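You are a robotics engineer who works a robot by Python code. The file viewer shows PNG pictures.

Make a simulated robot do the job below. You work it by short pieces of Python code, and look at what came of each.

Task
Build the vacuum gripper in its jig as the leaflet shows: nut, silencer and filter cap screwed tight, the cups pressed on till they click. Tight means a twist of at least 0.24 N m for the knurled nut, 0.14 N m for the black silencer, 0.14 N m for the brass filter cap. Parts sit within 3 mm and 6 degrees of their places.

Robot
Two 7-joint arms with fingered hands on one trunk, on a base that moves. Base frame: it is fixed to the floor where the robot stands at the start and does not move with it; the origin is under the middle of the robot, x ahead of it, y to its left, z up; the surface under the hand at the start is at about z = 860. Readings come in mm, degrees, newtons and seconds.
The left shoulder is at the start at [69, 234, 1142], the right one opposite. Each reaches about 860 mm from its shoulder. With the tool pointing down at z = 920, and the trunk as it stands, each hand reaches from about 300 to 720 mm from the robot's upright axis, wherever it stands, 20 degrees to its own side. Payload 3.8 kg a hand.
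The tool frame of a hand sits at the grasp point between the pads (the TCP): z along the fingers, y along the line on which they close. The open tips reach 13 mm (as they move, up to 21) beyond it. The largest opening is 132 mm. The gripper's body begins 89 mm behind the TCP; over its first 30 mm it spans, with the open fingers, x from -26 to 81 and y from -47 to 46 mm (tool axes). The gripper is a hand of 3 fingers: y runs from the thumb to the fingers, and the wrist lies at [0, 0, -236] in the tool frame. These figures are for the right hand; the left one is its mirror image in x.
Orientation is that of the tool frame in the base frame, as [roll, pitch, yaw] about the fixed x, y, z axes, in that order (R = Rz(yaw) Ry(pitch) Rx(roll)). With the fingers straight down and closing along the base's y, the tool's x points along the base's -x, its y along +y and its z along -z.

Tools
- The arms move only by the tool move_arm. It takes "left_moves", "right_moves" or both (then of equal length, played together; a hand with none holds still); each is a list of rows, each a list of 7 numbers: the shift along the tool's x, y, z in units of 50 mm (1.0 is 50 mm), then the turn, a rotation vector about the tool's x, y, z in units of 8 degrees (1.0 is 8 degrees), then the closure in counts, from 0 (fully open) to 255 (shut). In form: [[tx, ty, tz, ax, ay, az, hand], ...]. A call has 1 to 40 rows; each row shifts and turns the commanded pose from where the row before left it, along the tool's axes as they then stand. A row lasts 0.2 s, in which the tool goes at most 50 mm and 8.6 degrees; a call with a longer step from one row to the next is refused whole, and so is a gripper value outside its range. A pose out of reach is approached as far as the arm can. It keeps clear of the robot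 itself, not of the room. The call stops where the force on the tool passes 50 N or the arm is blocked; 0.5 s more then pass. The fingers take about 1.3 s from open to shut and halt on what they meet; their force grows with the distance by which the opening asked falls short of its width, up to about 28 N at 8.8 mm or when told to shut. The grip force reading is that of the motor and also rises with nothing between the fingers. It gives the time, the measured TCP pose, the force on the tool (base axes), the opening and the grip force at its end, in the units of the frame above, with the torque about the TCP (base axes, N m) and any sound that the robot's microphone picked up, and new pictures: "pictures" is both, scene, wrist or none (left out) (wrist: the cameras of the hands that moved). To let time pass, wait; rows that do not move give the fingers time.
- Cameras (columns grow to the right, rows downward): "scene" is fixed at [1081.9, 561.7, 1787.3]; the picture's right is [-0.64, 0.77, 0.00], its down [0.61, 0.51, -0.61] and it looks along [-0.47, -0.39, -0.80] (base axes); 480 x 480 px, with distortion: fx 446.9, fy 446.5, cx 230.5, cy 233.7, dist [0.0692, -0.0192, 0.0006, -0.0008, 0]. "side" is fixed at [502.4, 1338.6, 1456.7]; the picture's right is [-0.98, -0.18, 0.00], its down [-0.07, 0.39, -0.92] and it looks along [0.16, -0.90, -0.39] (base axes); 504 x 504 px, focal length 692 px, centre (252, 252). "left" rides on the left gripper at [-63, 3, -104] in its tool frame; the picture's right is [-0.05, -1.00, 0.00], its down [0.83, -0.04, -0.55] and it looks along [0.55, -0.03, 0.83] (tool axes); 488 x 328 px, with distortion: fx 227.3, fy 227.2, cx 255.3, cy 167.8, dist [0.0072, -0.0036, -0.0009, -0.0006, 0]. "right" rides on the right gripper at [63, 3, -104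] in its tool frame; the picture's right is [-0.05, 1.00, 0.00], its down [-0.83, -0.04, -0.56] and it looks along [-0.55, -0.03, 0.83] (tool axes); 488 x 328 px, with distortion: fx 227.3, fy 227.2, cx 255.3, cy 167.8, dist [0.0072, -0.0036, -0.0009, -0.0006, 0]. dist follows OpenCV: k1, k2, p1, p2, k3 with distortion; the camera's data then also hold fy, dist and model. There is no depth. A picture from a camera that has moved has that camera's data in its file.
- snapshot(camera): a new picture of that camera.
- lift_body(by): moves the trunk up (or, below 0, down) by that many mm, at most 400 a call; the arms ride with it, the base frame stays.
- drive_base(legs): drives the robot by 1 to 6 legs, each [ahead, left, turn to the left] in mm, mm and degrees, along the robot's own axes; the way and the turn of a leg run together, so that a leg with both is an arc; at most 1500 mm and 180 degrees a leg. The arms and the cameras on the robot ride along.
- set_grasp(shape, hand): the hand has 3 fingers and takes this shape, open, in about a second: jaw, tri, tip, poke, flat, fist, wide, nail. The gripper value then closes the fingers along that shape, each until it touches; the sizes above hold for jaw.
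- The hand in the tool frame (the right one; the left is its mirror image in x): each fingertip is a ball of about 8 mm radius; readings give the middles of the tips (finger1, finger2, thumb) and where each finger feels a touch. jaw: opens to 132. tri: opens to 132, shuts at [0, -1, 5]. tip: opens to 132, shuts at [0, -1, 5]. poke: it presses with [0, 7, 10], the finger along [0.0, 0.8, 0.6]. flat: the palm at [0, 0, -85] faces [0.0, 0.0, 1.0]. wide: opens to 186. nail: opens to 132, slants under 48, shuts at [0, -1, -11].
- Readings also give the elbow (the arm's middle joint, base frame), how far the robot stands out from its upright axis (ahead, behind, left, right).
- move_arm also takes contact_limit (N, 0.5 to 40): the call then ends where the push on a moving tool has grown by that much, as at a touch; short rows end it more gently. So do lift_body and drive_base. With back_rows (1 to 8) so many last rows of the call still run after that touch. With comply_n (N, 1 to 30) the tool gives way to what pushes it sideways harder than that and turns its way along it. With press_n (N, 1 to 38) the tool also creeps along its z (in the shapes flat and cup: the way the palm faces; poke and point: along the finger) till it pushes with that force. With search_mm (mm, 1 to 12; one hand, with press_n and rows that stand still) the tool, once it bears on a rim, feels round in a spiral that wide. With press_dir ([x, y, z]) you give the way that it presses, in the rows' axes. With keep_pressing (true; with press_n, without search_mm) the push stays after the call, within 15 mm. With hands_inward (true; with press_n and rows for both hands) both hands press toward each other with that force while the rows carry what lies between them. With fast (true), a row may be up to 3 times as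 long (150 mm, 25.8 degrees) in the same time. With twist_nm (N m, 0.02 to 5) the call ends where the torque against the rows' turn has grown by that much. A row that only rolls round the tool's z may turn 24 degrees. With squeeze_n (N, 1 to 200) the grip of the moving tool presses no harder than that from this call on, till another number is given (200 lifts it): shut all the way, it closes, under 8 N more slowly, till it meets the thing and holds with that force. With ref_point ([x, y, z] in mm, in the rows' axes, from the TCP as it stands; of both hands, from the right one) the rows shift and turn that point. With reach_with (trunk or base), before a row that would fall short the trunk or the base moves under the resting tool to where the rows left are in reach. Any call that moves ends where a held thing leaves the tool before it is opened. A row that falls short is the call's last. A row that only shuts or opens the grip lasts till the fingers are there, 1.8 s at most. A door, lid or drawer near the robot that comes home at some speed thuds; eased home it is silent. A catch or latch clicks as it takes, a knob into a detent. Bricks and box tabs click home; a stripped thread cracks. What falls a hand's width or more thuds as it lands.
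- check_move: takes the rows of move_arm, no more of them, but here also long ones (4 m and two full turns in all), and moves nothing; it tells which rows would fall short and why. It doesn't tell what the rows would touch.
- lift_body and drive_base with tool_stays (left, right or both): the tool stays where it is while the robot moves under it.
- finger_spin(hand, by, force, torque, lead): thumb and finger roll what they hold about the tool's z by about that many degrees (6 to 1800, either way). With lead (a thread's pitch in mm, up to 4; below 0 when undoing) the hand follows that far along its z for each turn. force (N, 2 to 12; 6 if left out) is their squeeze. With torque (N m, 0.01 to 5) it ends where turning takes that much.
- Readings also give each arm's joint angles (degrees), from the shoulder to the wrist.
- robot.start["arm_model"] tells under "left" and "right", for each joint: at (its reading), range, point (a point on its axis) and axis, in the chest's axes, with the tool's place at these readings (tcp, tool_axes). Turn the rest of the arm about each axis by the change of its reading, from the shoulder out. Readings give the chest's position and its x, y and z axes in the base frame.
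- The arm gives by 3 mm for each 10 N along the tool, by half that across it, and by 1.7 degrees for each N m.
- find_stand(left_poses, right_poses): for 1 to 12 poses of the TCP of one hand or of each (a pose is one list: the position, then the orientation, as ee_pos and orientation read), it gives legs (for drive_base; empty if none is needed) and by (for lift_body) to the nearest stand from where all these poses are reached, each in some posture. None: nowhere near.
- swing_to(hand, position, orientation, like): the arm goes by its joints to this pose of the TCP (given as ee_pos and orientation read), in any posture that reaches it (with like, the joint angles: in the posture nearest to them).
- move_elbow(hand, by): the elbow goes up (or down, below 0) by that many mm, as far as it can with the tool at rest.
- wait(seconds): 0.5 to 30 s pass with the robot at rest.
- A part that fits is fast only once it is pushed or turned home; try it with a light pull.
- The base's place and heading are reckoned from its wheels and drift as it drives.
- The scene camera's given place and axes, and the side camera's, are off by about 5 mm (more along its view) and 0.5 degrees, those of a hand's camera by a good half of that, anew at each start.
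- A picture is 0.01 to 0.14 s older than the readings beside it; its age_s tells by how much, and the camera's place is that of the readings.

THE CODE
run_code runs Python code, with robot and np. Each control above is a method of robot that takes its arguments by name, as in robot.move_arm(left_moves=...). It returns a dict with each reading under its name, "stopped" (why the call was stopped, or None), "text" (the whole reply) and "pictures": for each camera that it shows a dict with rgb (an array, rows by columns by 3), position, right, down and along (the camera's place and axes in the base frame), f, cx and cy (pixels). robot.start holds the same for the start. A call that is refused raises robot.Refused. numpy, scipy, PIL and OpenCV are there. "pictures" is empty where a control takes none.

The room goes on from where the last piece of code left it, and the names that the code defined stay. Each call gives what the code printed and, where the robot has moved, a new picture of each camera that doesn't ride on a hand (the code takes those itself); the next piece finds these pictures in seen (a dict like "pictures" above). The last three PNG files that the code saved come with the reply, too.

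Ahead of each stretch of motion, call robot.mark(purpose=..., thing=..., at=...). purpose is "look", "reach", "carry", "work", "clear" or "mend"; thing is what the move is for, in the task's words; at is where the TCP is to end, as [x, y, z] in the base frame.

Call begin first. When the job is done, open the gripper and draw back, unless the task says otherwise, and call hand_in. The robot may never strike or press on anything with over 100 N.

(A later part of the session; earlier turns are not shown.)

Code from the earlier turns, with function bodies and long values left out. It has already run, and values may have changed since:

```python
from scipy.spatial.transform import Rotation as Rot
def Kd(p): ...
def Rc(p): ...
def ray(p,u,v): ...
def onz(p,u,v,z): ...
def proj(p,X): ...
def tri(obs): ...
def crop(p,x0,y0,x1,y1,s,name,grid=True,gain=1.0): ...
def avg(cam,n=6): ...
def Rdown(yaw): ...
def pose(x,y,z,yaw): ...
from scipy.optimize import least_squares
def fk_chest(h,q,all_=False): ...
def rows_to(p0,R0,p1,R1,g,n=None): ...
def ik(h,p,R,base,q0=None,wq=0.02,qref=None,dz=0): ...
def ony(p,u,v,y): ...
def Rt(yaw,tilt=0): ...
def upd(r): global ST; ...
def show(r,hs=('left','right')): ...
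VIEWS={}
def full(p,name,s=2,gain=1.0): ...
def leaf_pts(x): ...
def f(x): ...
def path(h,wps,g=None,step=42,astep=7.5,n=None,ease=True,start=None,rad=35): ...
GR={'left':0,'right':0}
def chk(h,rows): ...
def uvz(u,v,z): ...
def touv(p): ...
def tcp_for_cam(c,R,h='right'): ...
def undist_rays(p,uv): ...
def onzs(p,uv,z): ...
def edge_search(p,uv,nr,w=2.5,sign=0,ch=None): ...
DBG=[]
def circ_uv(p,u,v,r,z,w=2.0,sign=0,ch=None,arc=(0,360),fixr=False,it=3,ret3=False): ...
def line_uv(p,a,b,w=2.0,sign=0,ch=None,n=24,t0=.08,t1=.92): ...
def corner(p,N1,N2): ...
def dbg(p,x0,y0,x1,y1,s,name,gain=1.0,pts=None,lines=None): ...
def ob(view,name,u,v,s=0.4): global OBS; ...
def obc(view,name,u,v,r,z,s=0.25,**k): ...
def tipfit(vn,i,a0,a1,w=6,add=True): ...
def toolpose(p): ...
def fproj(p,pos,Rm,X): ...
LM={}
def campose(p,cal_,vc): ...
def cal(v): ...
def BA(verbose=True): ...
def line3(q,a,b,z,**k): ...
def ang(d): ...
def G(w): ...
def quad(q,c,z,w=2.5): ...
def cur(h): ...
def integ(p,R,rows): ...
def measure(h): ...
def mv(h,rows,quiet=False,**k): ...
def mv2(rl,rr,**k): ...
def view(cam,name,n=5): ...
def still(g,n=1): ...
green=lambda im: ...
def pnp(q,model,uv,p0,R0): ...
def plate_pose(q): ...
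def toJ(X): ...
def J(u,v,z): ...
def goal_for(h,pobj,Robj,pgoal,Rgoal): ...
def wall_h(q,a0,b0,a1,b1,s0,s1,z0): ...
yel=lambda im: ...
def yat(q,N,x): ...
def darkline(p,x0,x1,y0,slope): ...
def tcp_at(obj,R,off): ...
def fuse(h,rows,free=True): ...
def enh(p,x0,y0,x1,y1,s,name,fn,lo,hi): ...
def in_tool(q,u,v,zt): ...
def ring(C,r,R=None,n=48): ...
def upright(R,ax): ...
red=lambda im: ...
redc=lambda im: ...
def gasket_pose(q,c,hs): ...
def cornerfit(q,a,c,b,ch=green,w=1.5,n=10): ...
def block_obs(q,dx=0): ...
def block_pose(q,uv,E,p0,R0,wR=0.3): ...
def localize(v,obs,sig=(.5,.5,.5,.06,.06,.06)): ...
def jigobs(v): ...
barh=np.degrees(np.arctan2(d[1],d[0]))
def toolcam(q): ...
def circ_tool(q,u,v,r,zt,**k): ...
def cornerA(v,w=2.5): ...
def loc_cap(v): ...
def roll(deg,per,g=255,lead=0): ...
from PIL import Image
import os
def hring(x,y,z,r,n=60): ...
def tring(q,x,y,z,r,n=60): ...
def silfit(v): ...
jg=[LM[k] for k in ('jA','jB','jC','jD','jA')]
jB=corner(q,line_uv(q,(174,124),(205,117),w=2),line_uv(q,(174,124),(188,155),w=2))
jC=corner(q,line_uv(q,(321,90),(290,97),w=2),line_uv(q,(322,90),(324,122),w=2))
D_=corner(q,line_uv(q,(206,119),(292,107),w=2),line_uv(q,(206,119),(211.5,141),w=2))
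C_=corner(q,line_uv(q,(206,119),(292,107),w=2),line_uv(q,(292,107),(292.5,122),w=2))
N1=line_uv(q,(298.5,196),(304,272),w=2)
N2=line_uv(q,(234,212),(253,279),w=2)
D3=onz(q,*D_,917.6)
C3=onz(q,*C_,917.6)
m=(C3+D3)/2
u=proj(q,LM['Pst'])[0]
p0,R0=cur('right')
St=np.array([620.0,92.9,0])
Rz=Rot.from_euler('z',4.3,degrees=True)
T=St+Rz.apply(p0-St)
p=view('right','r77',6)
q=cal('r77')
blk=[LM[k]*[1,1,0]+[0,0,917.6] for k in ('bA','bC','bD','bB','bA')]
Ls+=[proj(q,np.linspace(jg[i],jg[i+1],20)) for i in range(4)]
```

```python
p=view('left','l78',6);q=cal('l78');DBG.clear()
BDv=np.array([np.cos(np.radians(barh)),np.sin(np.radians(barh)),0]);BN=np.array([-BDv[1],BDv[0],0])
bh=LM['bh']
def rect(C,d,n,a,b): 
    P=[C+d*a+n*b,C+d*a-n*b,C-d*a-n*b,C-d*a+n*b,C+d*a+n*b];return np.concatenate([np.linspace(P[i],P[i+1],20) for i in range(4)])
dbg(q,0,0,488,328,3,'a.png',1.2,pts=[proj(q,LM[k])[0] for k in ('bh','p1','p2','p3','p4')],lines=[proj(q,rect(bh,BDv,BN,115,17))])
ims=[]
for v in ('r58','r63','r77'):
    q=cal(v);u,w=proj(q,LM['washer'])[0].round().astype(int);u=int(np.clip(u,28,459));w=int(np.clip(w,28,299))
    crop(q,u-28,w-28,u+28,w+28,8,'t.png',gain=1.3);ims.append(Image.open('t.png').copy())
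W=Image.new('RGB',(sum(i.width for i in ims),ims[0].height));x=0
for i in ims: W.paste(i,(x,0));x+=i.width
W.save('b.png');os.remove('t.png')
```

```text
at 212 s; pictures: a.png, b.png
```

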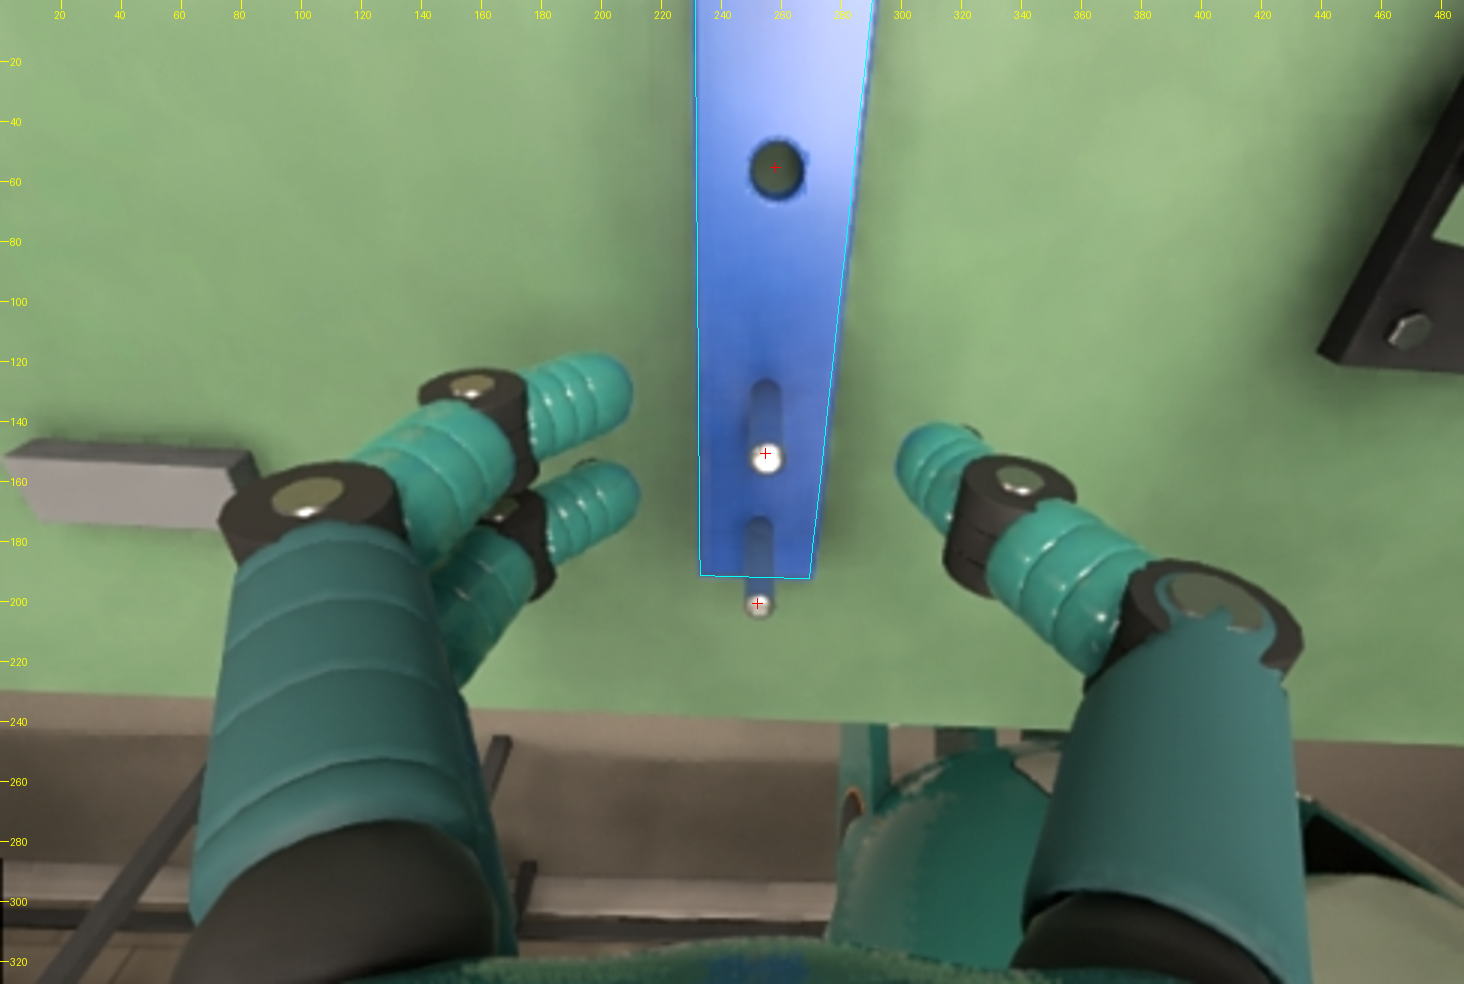

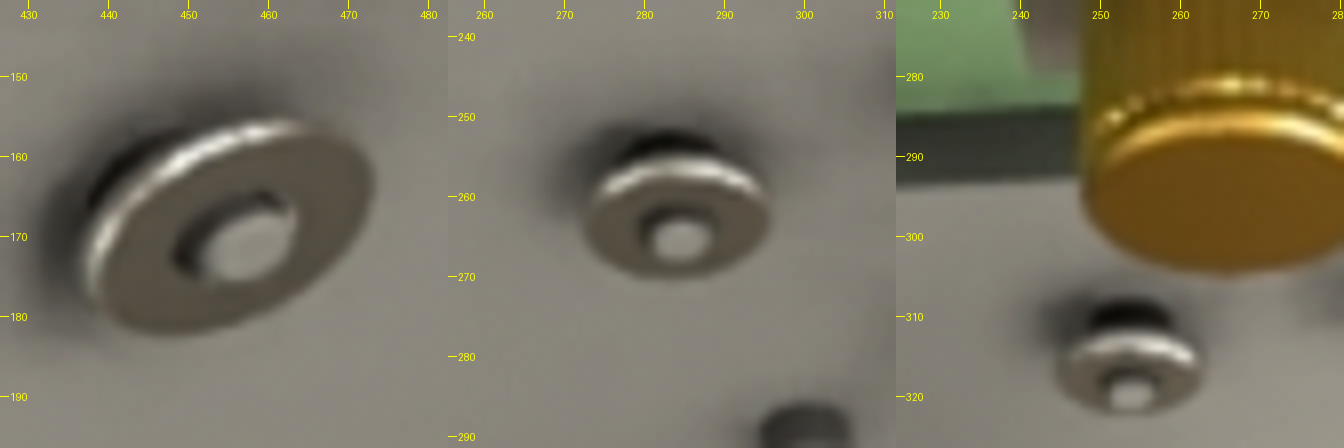

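```python
p0,R0=cur('right');Wp=LM['washer']
robot.mark(purpose='clear',thing='black silencer',at=[p0[0],p0[1],990])
rows=[[0,0,0,0,0,0,G(40)]];GR['right']=G(40)
rw=path('right',[(p0+[0,0,58],R0),([p0[0]-25,p0[1]-60,1000],Rdown(85)),([Wp[0]+15,Wp[1]+40,985],Rdown(135)),([Wp[0],Wp[1],945],Rdown(140)),([Wp[0],Wp[1],912],Rdown(140))],g=G(40),rad=22)
if chk('right',rows+rw):
    r=mv('right',rows,quiet=True)
    robot.mark(purpose='reach',thing='washer',at=[Wp[0],Wp[1],889])
    r=mv('right',rw)
    p=view('right','r79',6);q=cal('r79');DBG.clear()
    u=proj(q,Wp)[0];c=circ_uv(q,u[0],u[1],13.2,886.0,w=4,ret3=True);print(c)
    dbg(q,150,60,360,200,6,'a.png',1.2)
pl,Rl=cur('left');Tb=LM['bh']-44*BDv
chk('left',path('left',[([Tb[0],Tb[1],876],Rdown(162.3))]))
```

```text
15 rows: every row is in reach
right fingertips at the last pose, as now bent (base frame): [[513.0, -103.0, 906.0], [534.0, -116.0, 905.0], [498.0, -140.0, 907.0]]
stopped: None | clock 216.0
right pos [510.8, -123.9, 911.0] ori [180.0, -0.2, 140.0] F [0.0, 0.1, 0.5] M [0.01, 0.0, -0.04] w 41.6 g 0.1
   tips [[11.9, 27.2, 5.8], [-12.8, 29.0, 5.3], [-0.4, -28.1, 3.7]] q [89.6, 63.5, -59.1, 121.8, 90.5, -94.9, 1.1]
   extra {"right joints allow a turn about the tool's z of": [170.0, -170.0]}
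   est [ 511.33 -123.86  911.03] [179.95  -0.17 139.99] innov [-1.2  -0.08 -0.79] [0.13 0.07 0.07] 0.9
(array([ 512.56, -124.3 ,  886.  ]), np.float64(13.518867868850565), np.float64(0.09752865931695268))
3 rows: every row is in reach
left fingertips at the last pose, as now bent (base frame): [[651.0, 354.0, 871.0], [628.0, 361.0, 871.0], [619.0, 294.0, 872.0]]
at 216 s; pictures: scene, side, a.png
```

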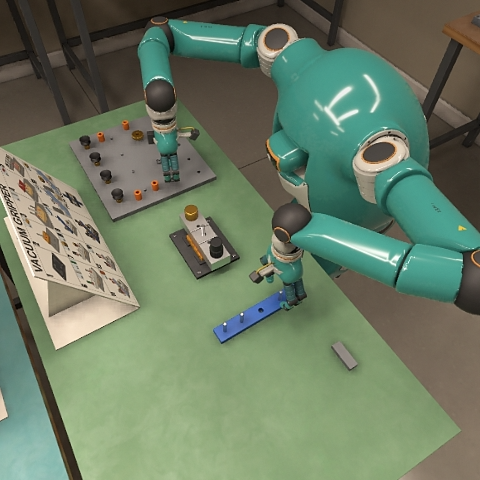

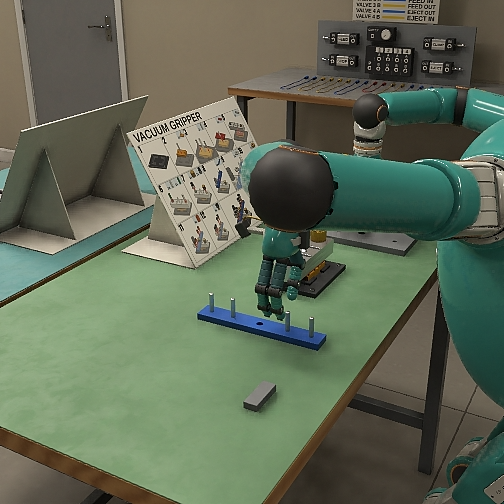

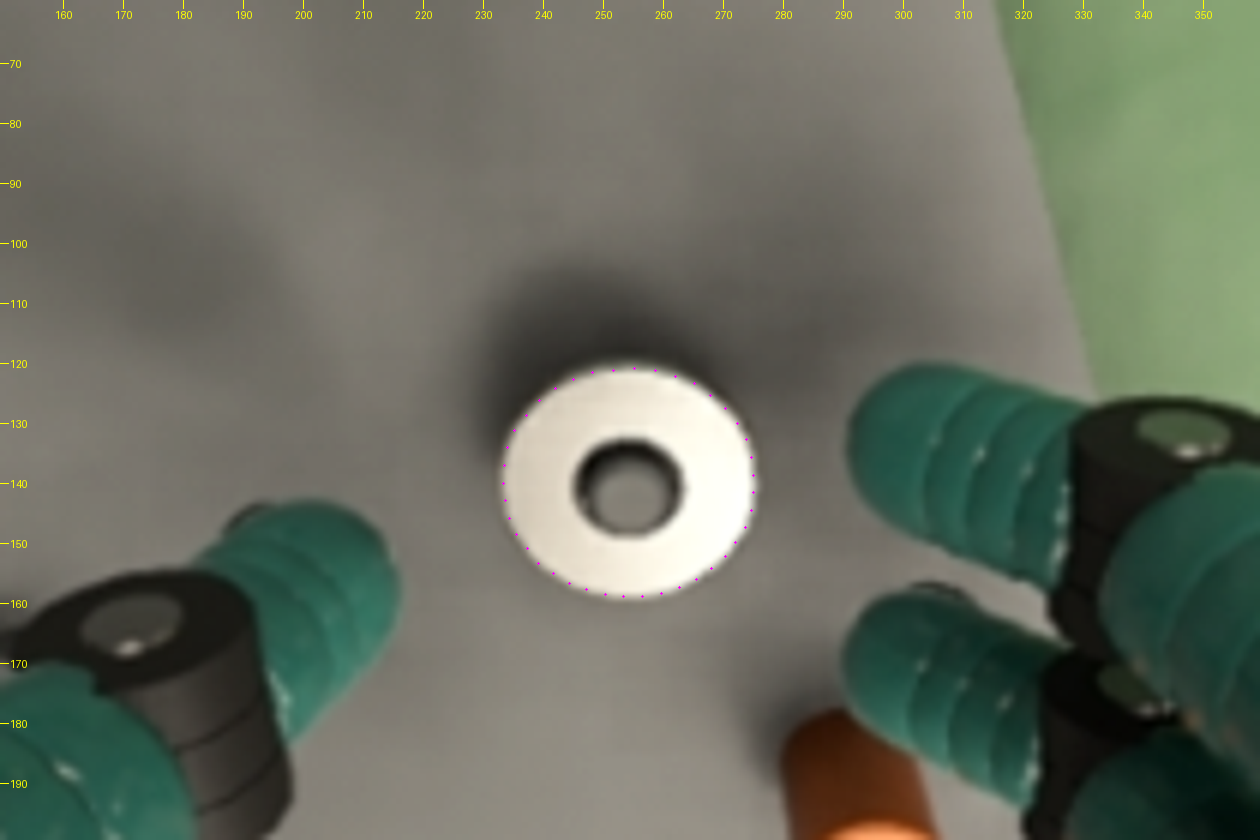

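```python
robot.mark(purpose='reach',thing='blue bar',at=[Tb[0],Tb[1],877])
Rb=Rdown(162.3)
r=mv('left',path('left',[([Tb[0],Tb[1],882],Rb)],g=G(46),step=16))
r=mv('left',[[0,0,2/50,0,0,0,G(46)]]*5,contact_limit=3)
p=view('left','l80',6);q=cal('l80');DBG.clear()
dbg(q,130,0,380,260,4,'a.png',1.2,pts=[proj(q,LM[k])[0] for k in ('bh','p1','p2')],lines=[proj(q,rect(bh,BDv,BN,115,17))])
```

```text
stopped: None | clock 217.2
left pos [629.2, 325.8, 881.1] ori [180.0, 0.1, 162.0] F [0.9, 0.7, -0.2] M [0.0, -0.04, 0.0] w 46.6 g 0.0
   tips [[-11.9, 30.7, 4.9], [12.5, 30.8, 5.1], [0.0, -31.9, 3.3]] q [85.3, 101.7, -72.6, 143.0, -89.3, 73.4, -18.2]
   extra {"left joints allow a turn about the tool's z of": [150.0, -190.0]}
   est [628.6  325.65 881.58] [179.95   0.11 162.01] innov [ 0.51 -0.2  -0.47] [ 0.01 -0.13 -0.32] 0.9
stopped: stopped in row 5 (left hand): the force on the tool changed by as much as was asked; the commanded pose now lies on the row's line, as far along as the tool got | clock 218.8
left pos [628.9, 325.3, 874.4] ori [180.0, 0.1, 162.0] F [-0.6, -0.7, -0.7] M [0.01, -0.03, -0.02] w 47.1 g 0.0
   tips [[-11.9, 30.7, 4.9], [12.5, 30.8, 5.1], [0.0, -31.9, 3.3]] q [84.3, 101.2, -73.0, 142.9, -90.7, 72.8, -17.8]
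   extra {'left_touch': [None, [13.3, 30.4, 15.1], None], "left joints allow a turn about the tool's z of": [150.0, -190.0], 'stopped in row 5 (left hand)': "the force on the tool changed by as much as was asked; the commanded pose now lies on the row's line, as far along as the tool got"}
   est [628.55 325.84 874.84] [179.91   0.1  161.94] innov [-0.08  0.19  3.27] [ 0.04 -0.   -0.07] 1.0
at 219 s; pictures: scene, side, a.png
```

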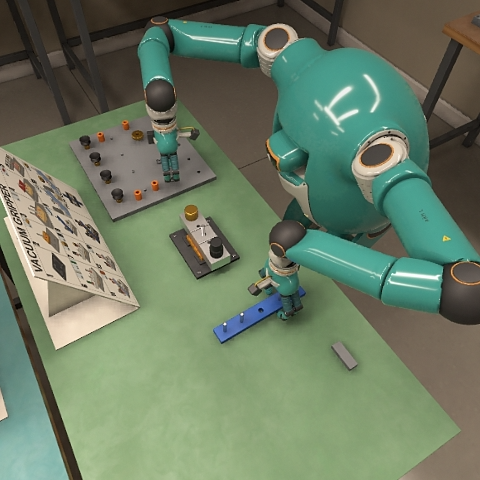

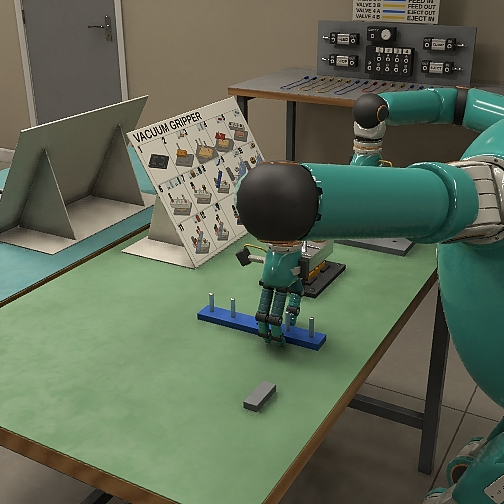

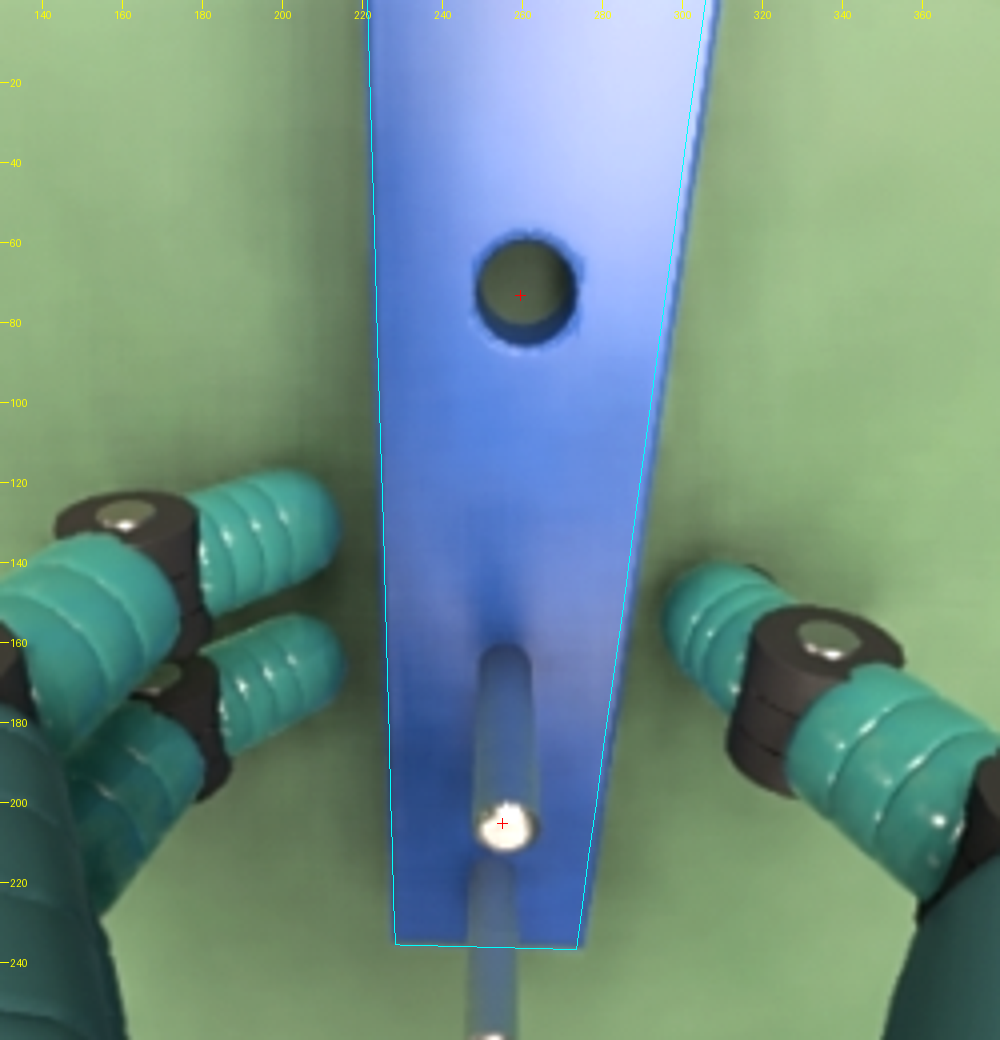

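```python
r=mv('left',[[0,-0.3/50,-0.6/50,0,0,0,255]]+still(255,3),squeeze_n=200)
p=view('left','l81',6)
robot.mark(purpose='carry',thing='blue bar',at=[578,107,932])
r=mv('left',[[0,0,-4/50,0,0,0,255],[0,0,-10/50,0,0,0,255],[0,0,-16/50,0,0,0,255]])
p=view('left','l82',6)
def barfit(v,zt):
    q=cal(v);out=[]
    h=circ_tool(q,261,72,5.4,zt,w=3,sign=0);print(v,'hole',h)
    return h
DBG.clear();barfit('l81',3.0);barfit('l82',3.0)
ims=[]
for v in ('l81','l82'):
    dbg(cal(v),180,0,340,290,4,'t.png',1.2);ims.append(Image.open('t.png').copy())
W=Image.new('RGB',(sum(i.width for i in ims),ims[0].height));x=0
for i in ims: W.paste(i,(x,0));x+=i.width
W.save('a.png');os.remove('t.png')
```

```text
stopped: None | clock 220.6
left pos [628.3, 325.3, 873.8] ori [179.9, 0.1, 162.1] F [0.8, -0.7, -0.8] M [0.04, 0.01, 0.02] w 32.1 g 28.1
   tips [[-12.7, 23.1, 5.1], [12.3, 23.9, 5.2], [-0.2, -24.6, 3.4]] q [84.4, 100.9, -73.0, 142.9, -90.7, 72.9, -17.6]
   extra {'left_mean force': [0.44, -0.02, 0.25], 'left_touch': [[-11.4, 17.6, 4.6], [10.8, 18.3, 4.8], [0.3, -18.4, 3.4]], 'right_mean force': [0.15, -0.13, 0.17], "left joints allow a turn about the tool's z of": [150.0, -190.0]}
   est [628.38 325.54 874.87] [179.89   0.09 161.99] innov [-0.22 -0.03 -1.64] [ 0.07 -0.01  0.14] 0.35
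stopped: None | clock 221.5
left pos [628.3, 327.2, 904.9] ori [179.9, -0.2, 162.0] F [-0.2, -0.8, -3.1] M [0.07, 0.15, -0.01] w 31.8 g 28.4
   tips [[-12.7, 23.1, 5.1], [12.3, 23.9, 5.2], [-0.2, -24.6, 3.4]] q [87.7, 103.3, -69.5, 142.9, -84.0, 76.3, -19.6]
   extra {'left_touch': [[-12.5, 18.2, 5.1], [11.3, 18.4, 5.2], [-0.1, -18.0, 2.2]], "left joints allow a turn about the tool's z of": [150.0, -190.0]}
   est [628.49 326.34 905.31] [179.89  -0.03 162.02] innov [0.33 1.52 0.8 ] [0.07 0.21 0.04] 0.55
l81 hole (array([-42.77,  -0.05,   3.  ]), np.float64(6.024990726414766), np.float64(0.09866188905004056))
l82 hole (array([-43.41,  -0.05,   3.  ]), np.float64(5.8654812898165405), np.float64(0.15316250908383372))
at 222 s; pictures: scene, side, a.png
```

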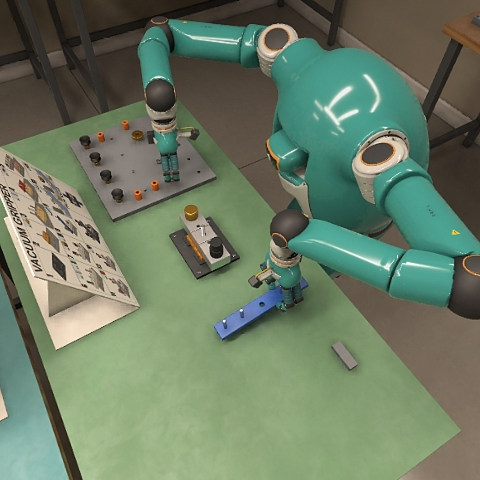

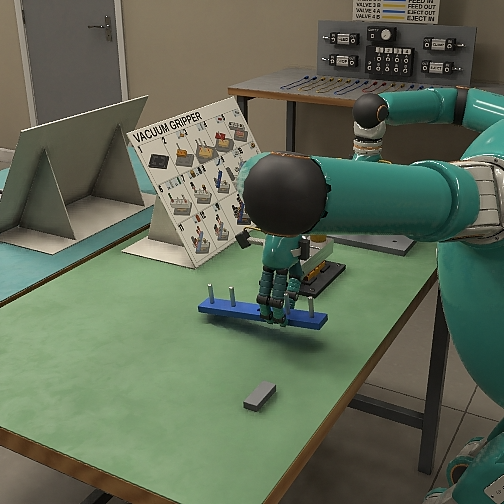

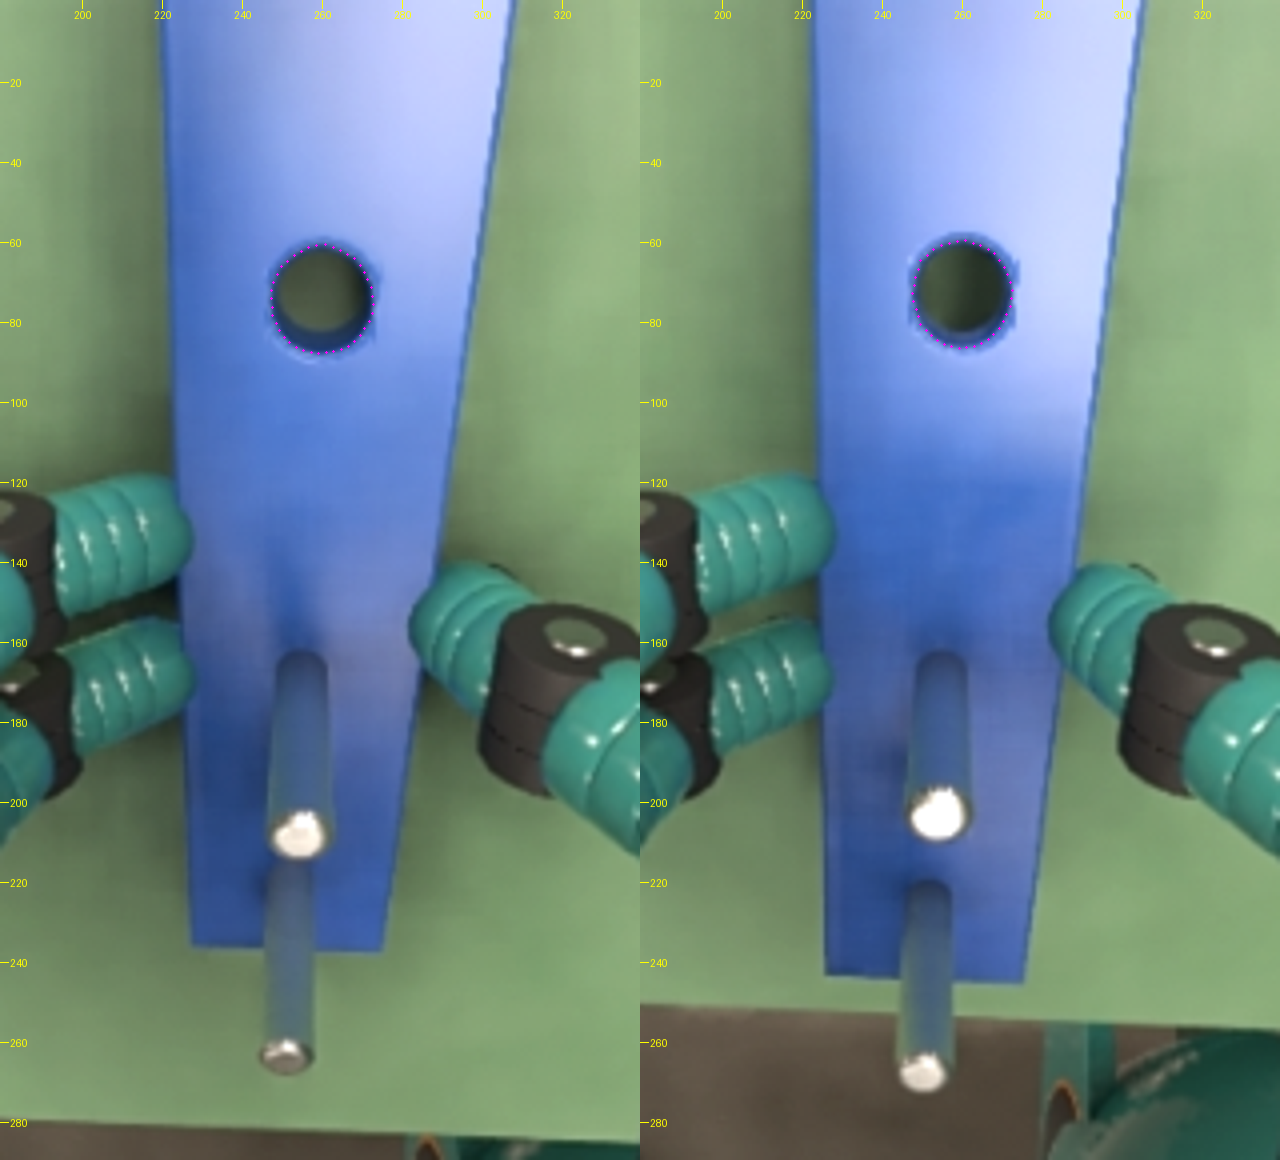

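```python
def barpose(v,init,endv,pinv):
    """fit bar pose in tool frame from edges; bar frame: x along (towards near end = +tool x), y, z down; origin hole top"""
    q=cal(v);T_,R=q['tp'];x=np.array(init,float)
    def W(x,P): return T_+R.apply(x[:3]+Rot.from_rotvec(np.radians(x[3:6])).apply(P))
    HW=17.6;HL=115.0
    for it in range(4):
        DBG.clear();obs=[]
        def edge(Pa,Pb,n,w=2.5):
            P=np.linspace(Pa,Pb,n);uv=proj(q,W(x,P));d=uv[-1]-uv[0];d/=np.linalg.norm(d);nr=np.tile([-d[1],d[0]],(n,1))
            e,s=edge_search(q,uv,nr,w if it else w*2.5,0,green);obs.append((P,e,nr));DBG.append((id(q['rgb']),e))
        for sy in(-1,1):
            edge([-28,sy*HW,0],[15,sy*HW,0],14);edge([75,sy*HW,0],[110,sy*HW,0],8)
        edge([HL,7,0],[HL,15,0],4);edge([HL,-7,0],[HL,-15,0],4)
        a=np.linspace(0,2*np.pi,24,endpoint=False);P=np.c_[5.9*np.cos(a),5.9*np.sin(a),0*a];uv=proj(q,W(x,P));nr=uv-uv.mean(0);nr/=np.linalg.norm(nr,axis=1)[:,None]
        e,s=edge_search(q,uv,nr,2.5,0,None);obs.append((P,e,nr));DBG.append((id(q['rgb']),e))
        def f(y):
            r=[((proj(q,W(y,P))-e)*nr).sum(1) for P,e,nr in obs]
            r.append(((proj(q,W(y,np.array([[51.7,0,-34.5],[94.7,0,-34.5]])))-np.array(pinv))*1.0).ravel())
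            return np.concatenate(r)
        s=least_squares(f,x,loss='soft_l1',f_scale=.4);x=s.x
    print(v,'bar in tool',x.round(2),'rms',np.sqrt(np.mean(s.fun**2)).round(2));return x
x1=barpose('l81',[-43,0,3,0,0,0],236,[[254.5,208],[251,263.5]])
x2=barpose('l82',[-43,0,6,0,4,0],243,[[253.7,203],[249.8,267.5]])
dbg(cal('l82'),180,0,340,290,4,'a.png',1.2)
```

```text
l81 bar in tool [-43.4    0.05  -0.11   0.66  -0.9   -0.33] rms 0.26
l82 bar in tool [-43.21  -0.05   4.37   1.4    4.79  -0.2 ] rms 0.28
at 222 s; pictures: a.png
```

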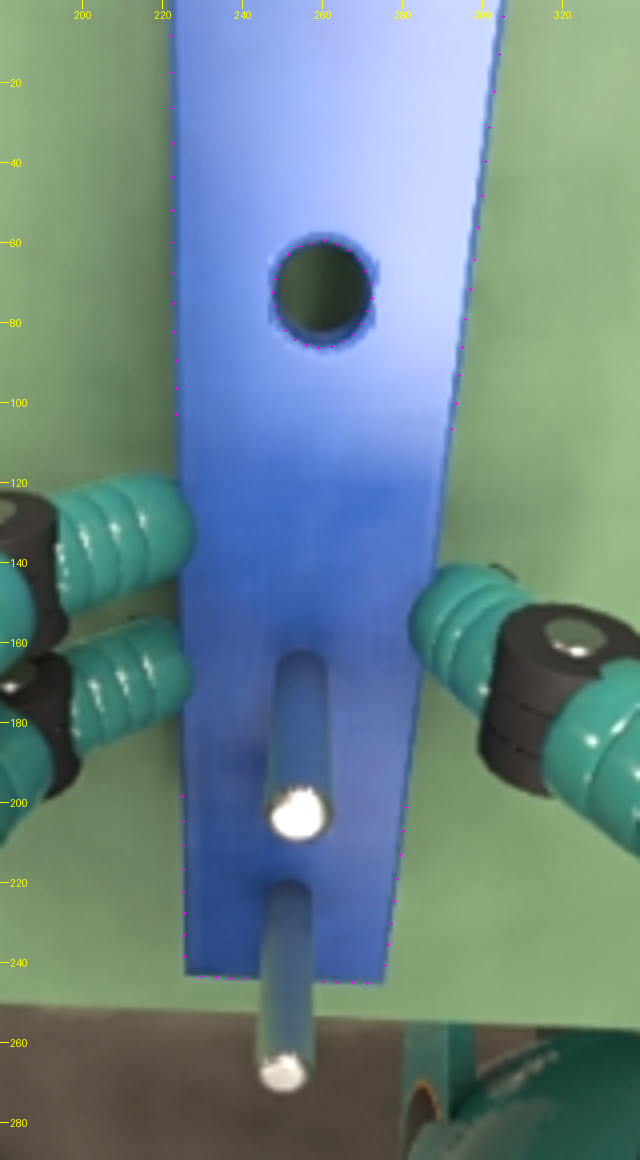

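```python
r=upd(robot.wait(seconds=1.0))
p=view('left','l83',6)
x3=barpose('l83',x2,243,[[253.7,203],[249.8,267.5]])
d=np.abs(VIEWS['l83']['rgb'].astype(float)-VIEWS['l82']['rgb'].astype(float))
dbg(cal('l83'),180,0,340,290,4,'a.png',1.2)
```

```text
l83 bar in tool [-43.23  -0.06   4.2    1.42   4.54  -0.19] rms 0.29
at 223 s; pictures: scene, side, a.png
```

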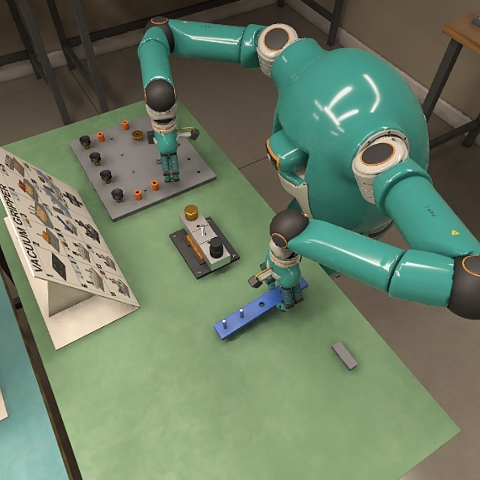

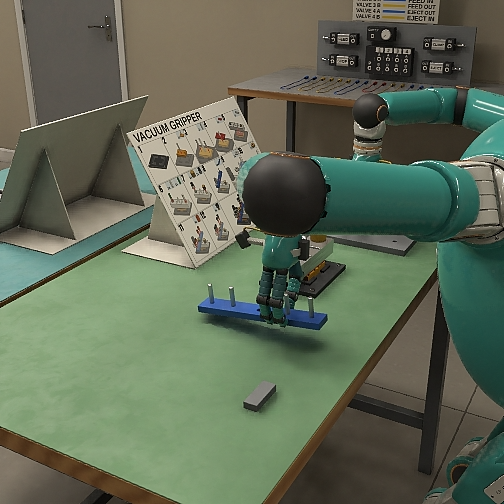

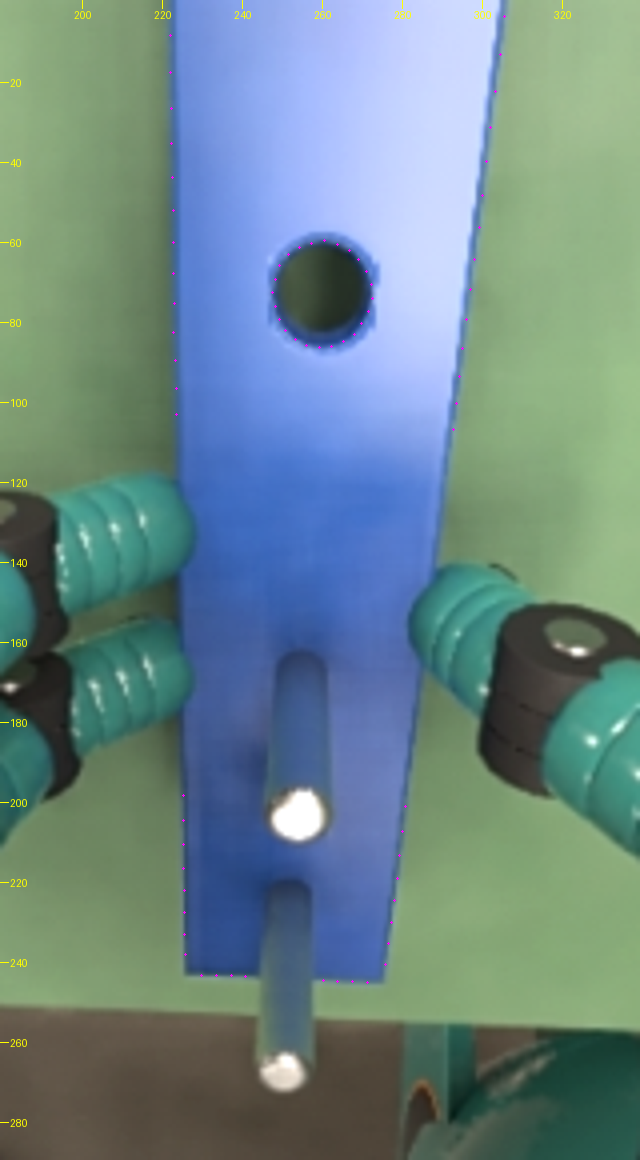

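```python
print(touv(np.array([729,55.5,930])))
bar_p=np.array([-42.7,-0.05,6.8]);bar_R=Rot.from_rotvec(np.radians([0.7,5.5,-0.2]))
def bar_goal(C,head):
    Rb_=Rdown(head);Rt_=Rb_*bar_R.inv();return np.array(C)-Rt_.apply(bar_p),Rt_
T1,R1=bar_goal([620.0,92.9,992],161.0);T2,_=bar_goal([620.0,92.9,970],161.0)
print(T1,R1.as_euler('xyz',degrees=True))
p0,R0=cur('left')
rw=path('left',[([p0[0]-8,p0[1]-15,T1[2]+4],R1),(T1+[0,0,4],R1),(T2,R1)],step=30,rad=25)
if chk('left',rw):
    r=mv('left',rw)
    p=view('left','l84',6);x4=barpose('l84',x3,243,[[253.7,203],[249.8,267.5]])
    q=cal('l84')
    dbg(q,0,0,488,328,3,'a.png',1.2,pts=[proj(q,LM[k])[0] for k in ('bA','bB','bC','bD','jA','jB','jC','jD','Pst')])
```

```text
[669.17 294.49 930.  ]
[579.24 107.08 994.68] [179.29   5.5  160.77]
12 rows: every row is in reach
left fingertips at the last pose, as now bent (base frame): [[600.0, 124.0, 970.0], [577.0, 132.0, 968.0], [573.0, 83.0, 970.0]]
stopped: None | clock 225.4
left pos [579.9, 106.9, 974.5] ori [179.6, 5.6, 160.8] F [-0.8, 0.2, -2.7] M [0.04, 0.12, 0.03] w 31.8 g 28.3
   tips [[-12.7, 23.1, 5.1], [12.3, 23.9, 5.2], [-0.2, -24.6, 3.4]] q [104.3, 53.6, -61.0, 127.9, -84.3, 98.6, 15.3]
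   extra {'left_touch': [[-12.5, 17.6, 5.1], [10.9, 18.0, 5.3], [-0.1, -17.7, 3.6]], "left joints allow a turn about the tool's z of": [180.0, -160.0]}
   est [579.36 107.56 974.95] [179.61   5.52 160.84] innov [0.12 0.47 2.28] [-0.31  0.09  0.04] 1.0
l84 bar in tool [-43.22  -0.17   6.34   1.57   7.37  -0.11] rms 0.76
at 225 s; pictures: scene, side, a.png
```

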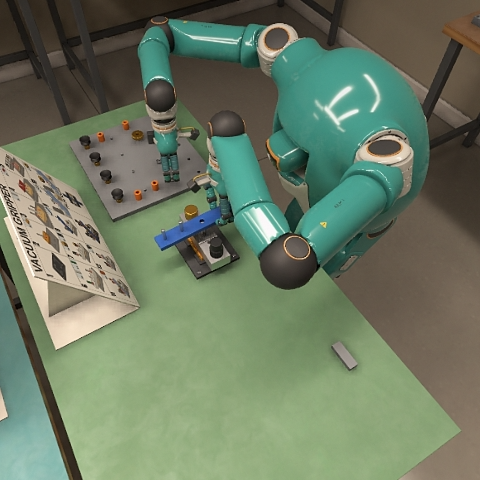

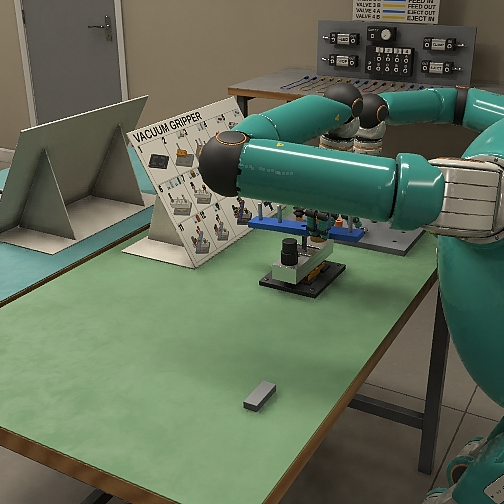

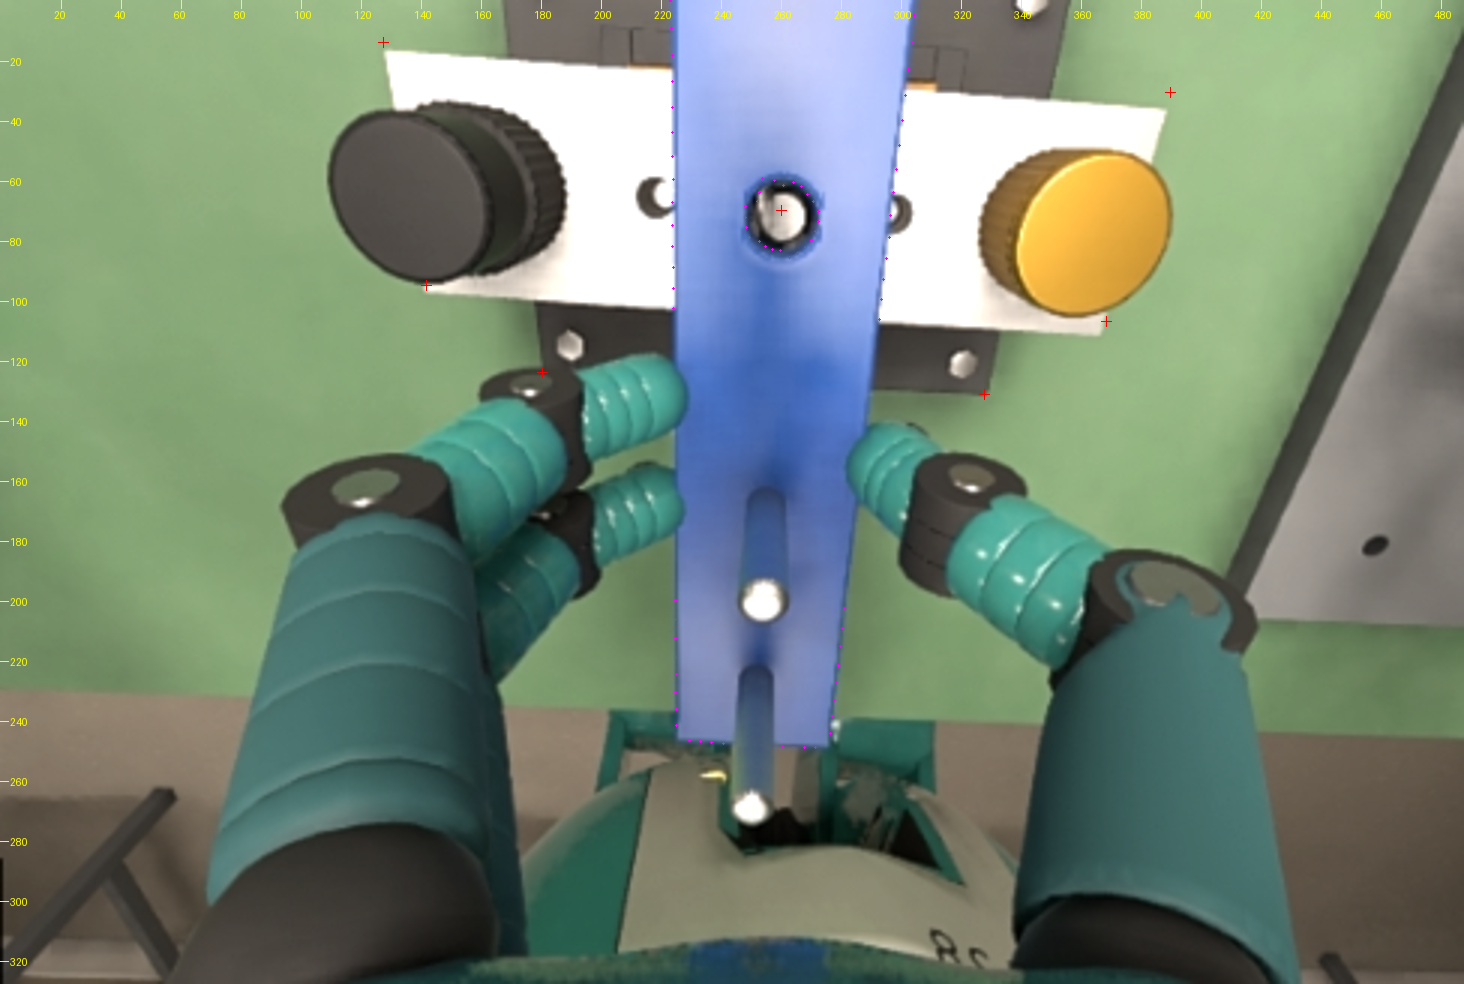

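```python
x4=barpose('l84',x4,246,[[253.6,199.7],[249.6,268.8]])
q=cal('l84');T_,R=q['tp']
A_=corner(q,line_uv(q,(128,17),(222,22),w=2),line_uv(q,(128,17),(131,35),w=2))
N1=line_uv(q,(130,17),(205,21.5),w=2);N2=line_uv(q,(312,31),(387,36),w=2)
a=corner(q,N1,line_uv(q,(128,17),(131,35),w=2));b=corner(q,N2,line_uv(q,(387.5,36),(383,53),w=2))
a3=onz(q,*a,917.6);b3=onz(q,*b,917.6);print(a3,b3,np.linalg.norm(a3-b3),'block heading',np.degrees(np.arctan2(*(a3-b3)[[1,0]])))
st=circ_uv(q,260.3,71.5,4.3,951.7,w=2,sign=0,ret3=True);print('stud',st)
bp=np.array([-63+(x4[0]+63)*(104+x4[2]+2.6)/(104+x4[2]),x4[1],x4[2]+2.6]);bR=Rot.from_rotvec(np.radians(x4[3:]-[.66,-.9,0]))
print('hole top',T_+R.apply(bp),'bottom',T_+R.apply(bp+bR.apply([0,0,12])),(R*bR).as_euler('xyz',degrees=True))
dbg(q,235,50,285,95,20,'a.png',1.0)
```

```text
l84 bar in tool [-43.4   -0.17   6.51   1.63   7.58  -0.09] rms 0.71
[670.73 165.56 917.6 ] [612.96   5.29 917.6 ] 170.36506974375234 block heading 70.17805733889888
stud (array([618.75,  92.83, 951.7 ]), np.float64(4.076559614301), np.float64(0.0766440885854133))
hole top [620.52  93.14 970.01] bottom [619.89  93.22 958.03] [-179.41   -2.96  160.92]
at 225 s; pictures: a.png
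```

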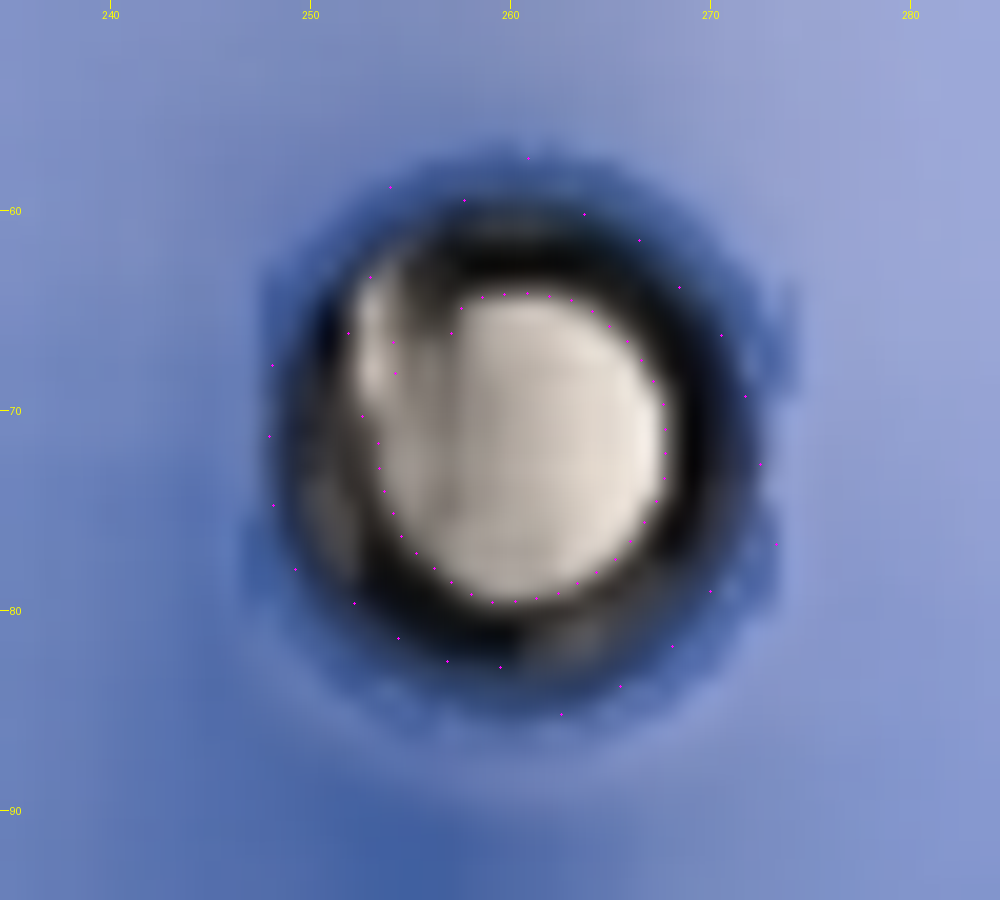

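```python
bar_p,bar_R=bp,bR
Ta,Ra=bar_goal([618.8,92.85,966.5],160.2)
rows=path('left',[(Ta,Ra)],n=2)
dz=Ra.inv().apply([0,0,-1.0])
rows+=[[*(dz*3.0/50),0,0,0,255]]*4
r=mv('left',rows,contact_limit=2.5)
p=view('left','l85',6);x5=barpose('l85',x4,246,[[253.6,199.7],[249.6,268.8]])
dbg(cal('l85'),100,0,420,290,4,'a.png',1.0)
```

```text
stopped: None | clock 227.0
left pos [579.1, 107.7, 954.8] ori [178.7, 8.6, 160.2] F [-0.4, 0.0, -3.7] M [0.05, 0.12, -0.02] w 31.8 g 28.1
   tips [[-12.7, 23.1, 5.1], [12.3, 23.9, 5.2], [-0.2, -24.6, 3.4]] q [103.3, 52.2, -63.6, 130.2, -89.5, 98.5, 17.5]
   extra {'left_touch': [[-12.0, 18.0, 4.6], [11.2, 17.6, 4.3], [0.1, -18.0, 2.9]], "left joints allow a turn about the tool's z of": [190.0, -150.0]}
   est [578.25 107.55 956.41] [178.83   8.45 160.12] innov [ 1.12 -0.49 -1.41] [ 0.32 -0.07  0.2 ] 0.55
l85 bar in tool [-43.75  -0.26   6.96   1.66   8.21  -0.07] rms 0.77
at 227 s; pictures: scene, side, a.png
```

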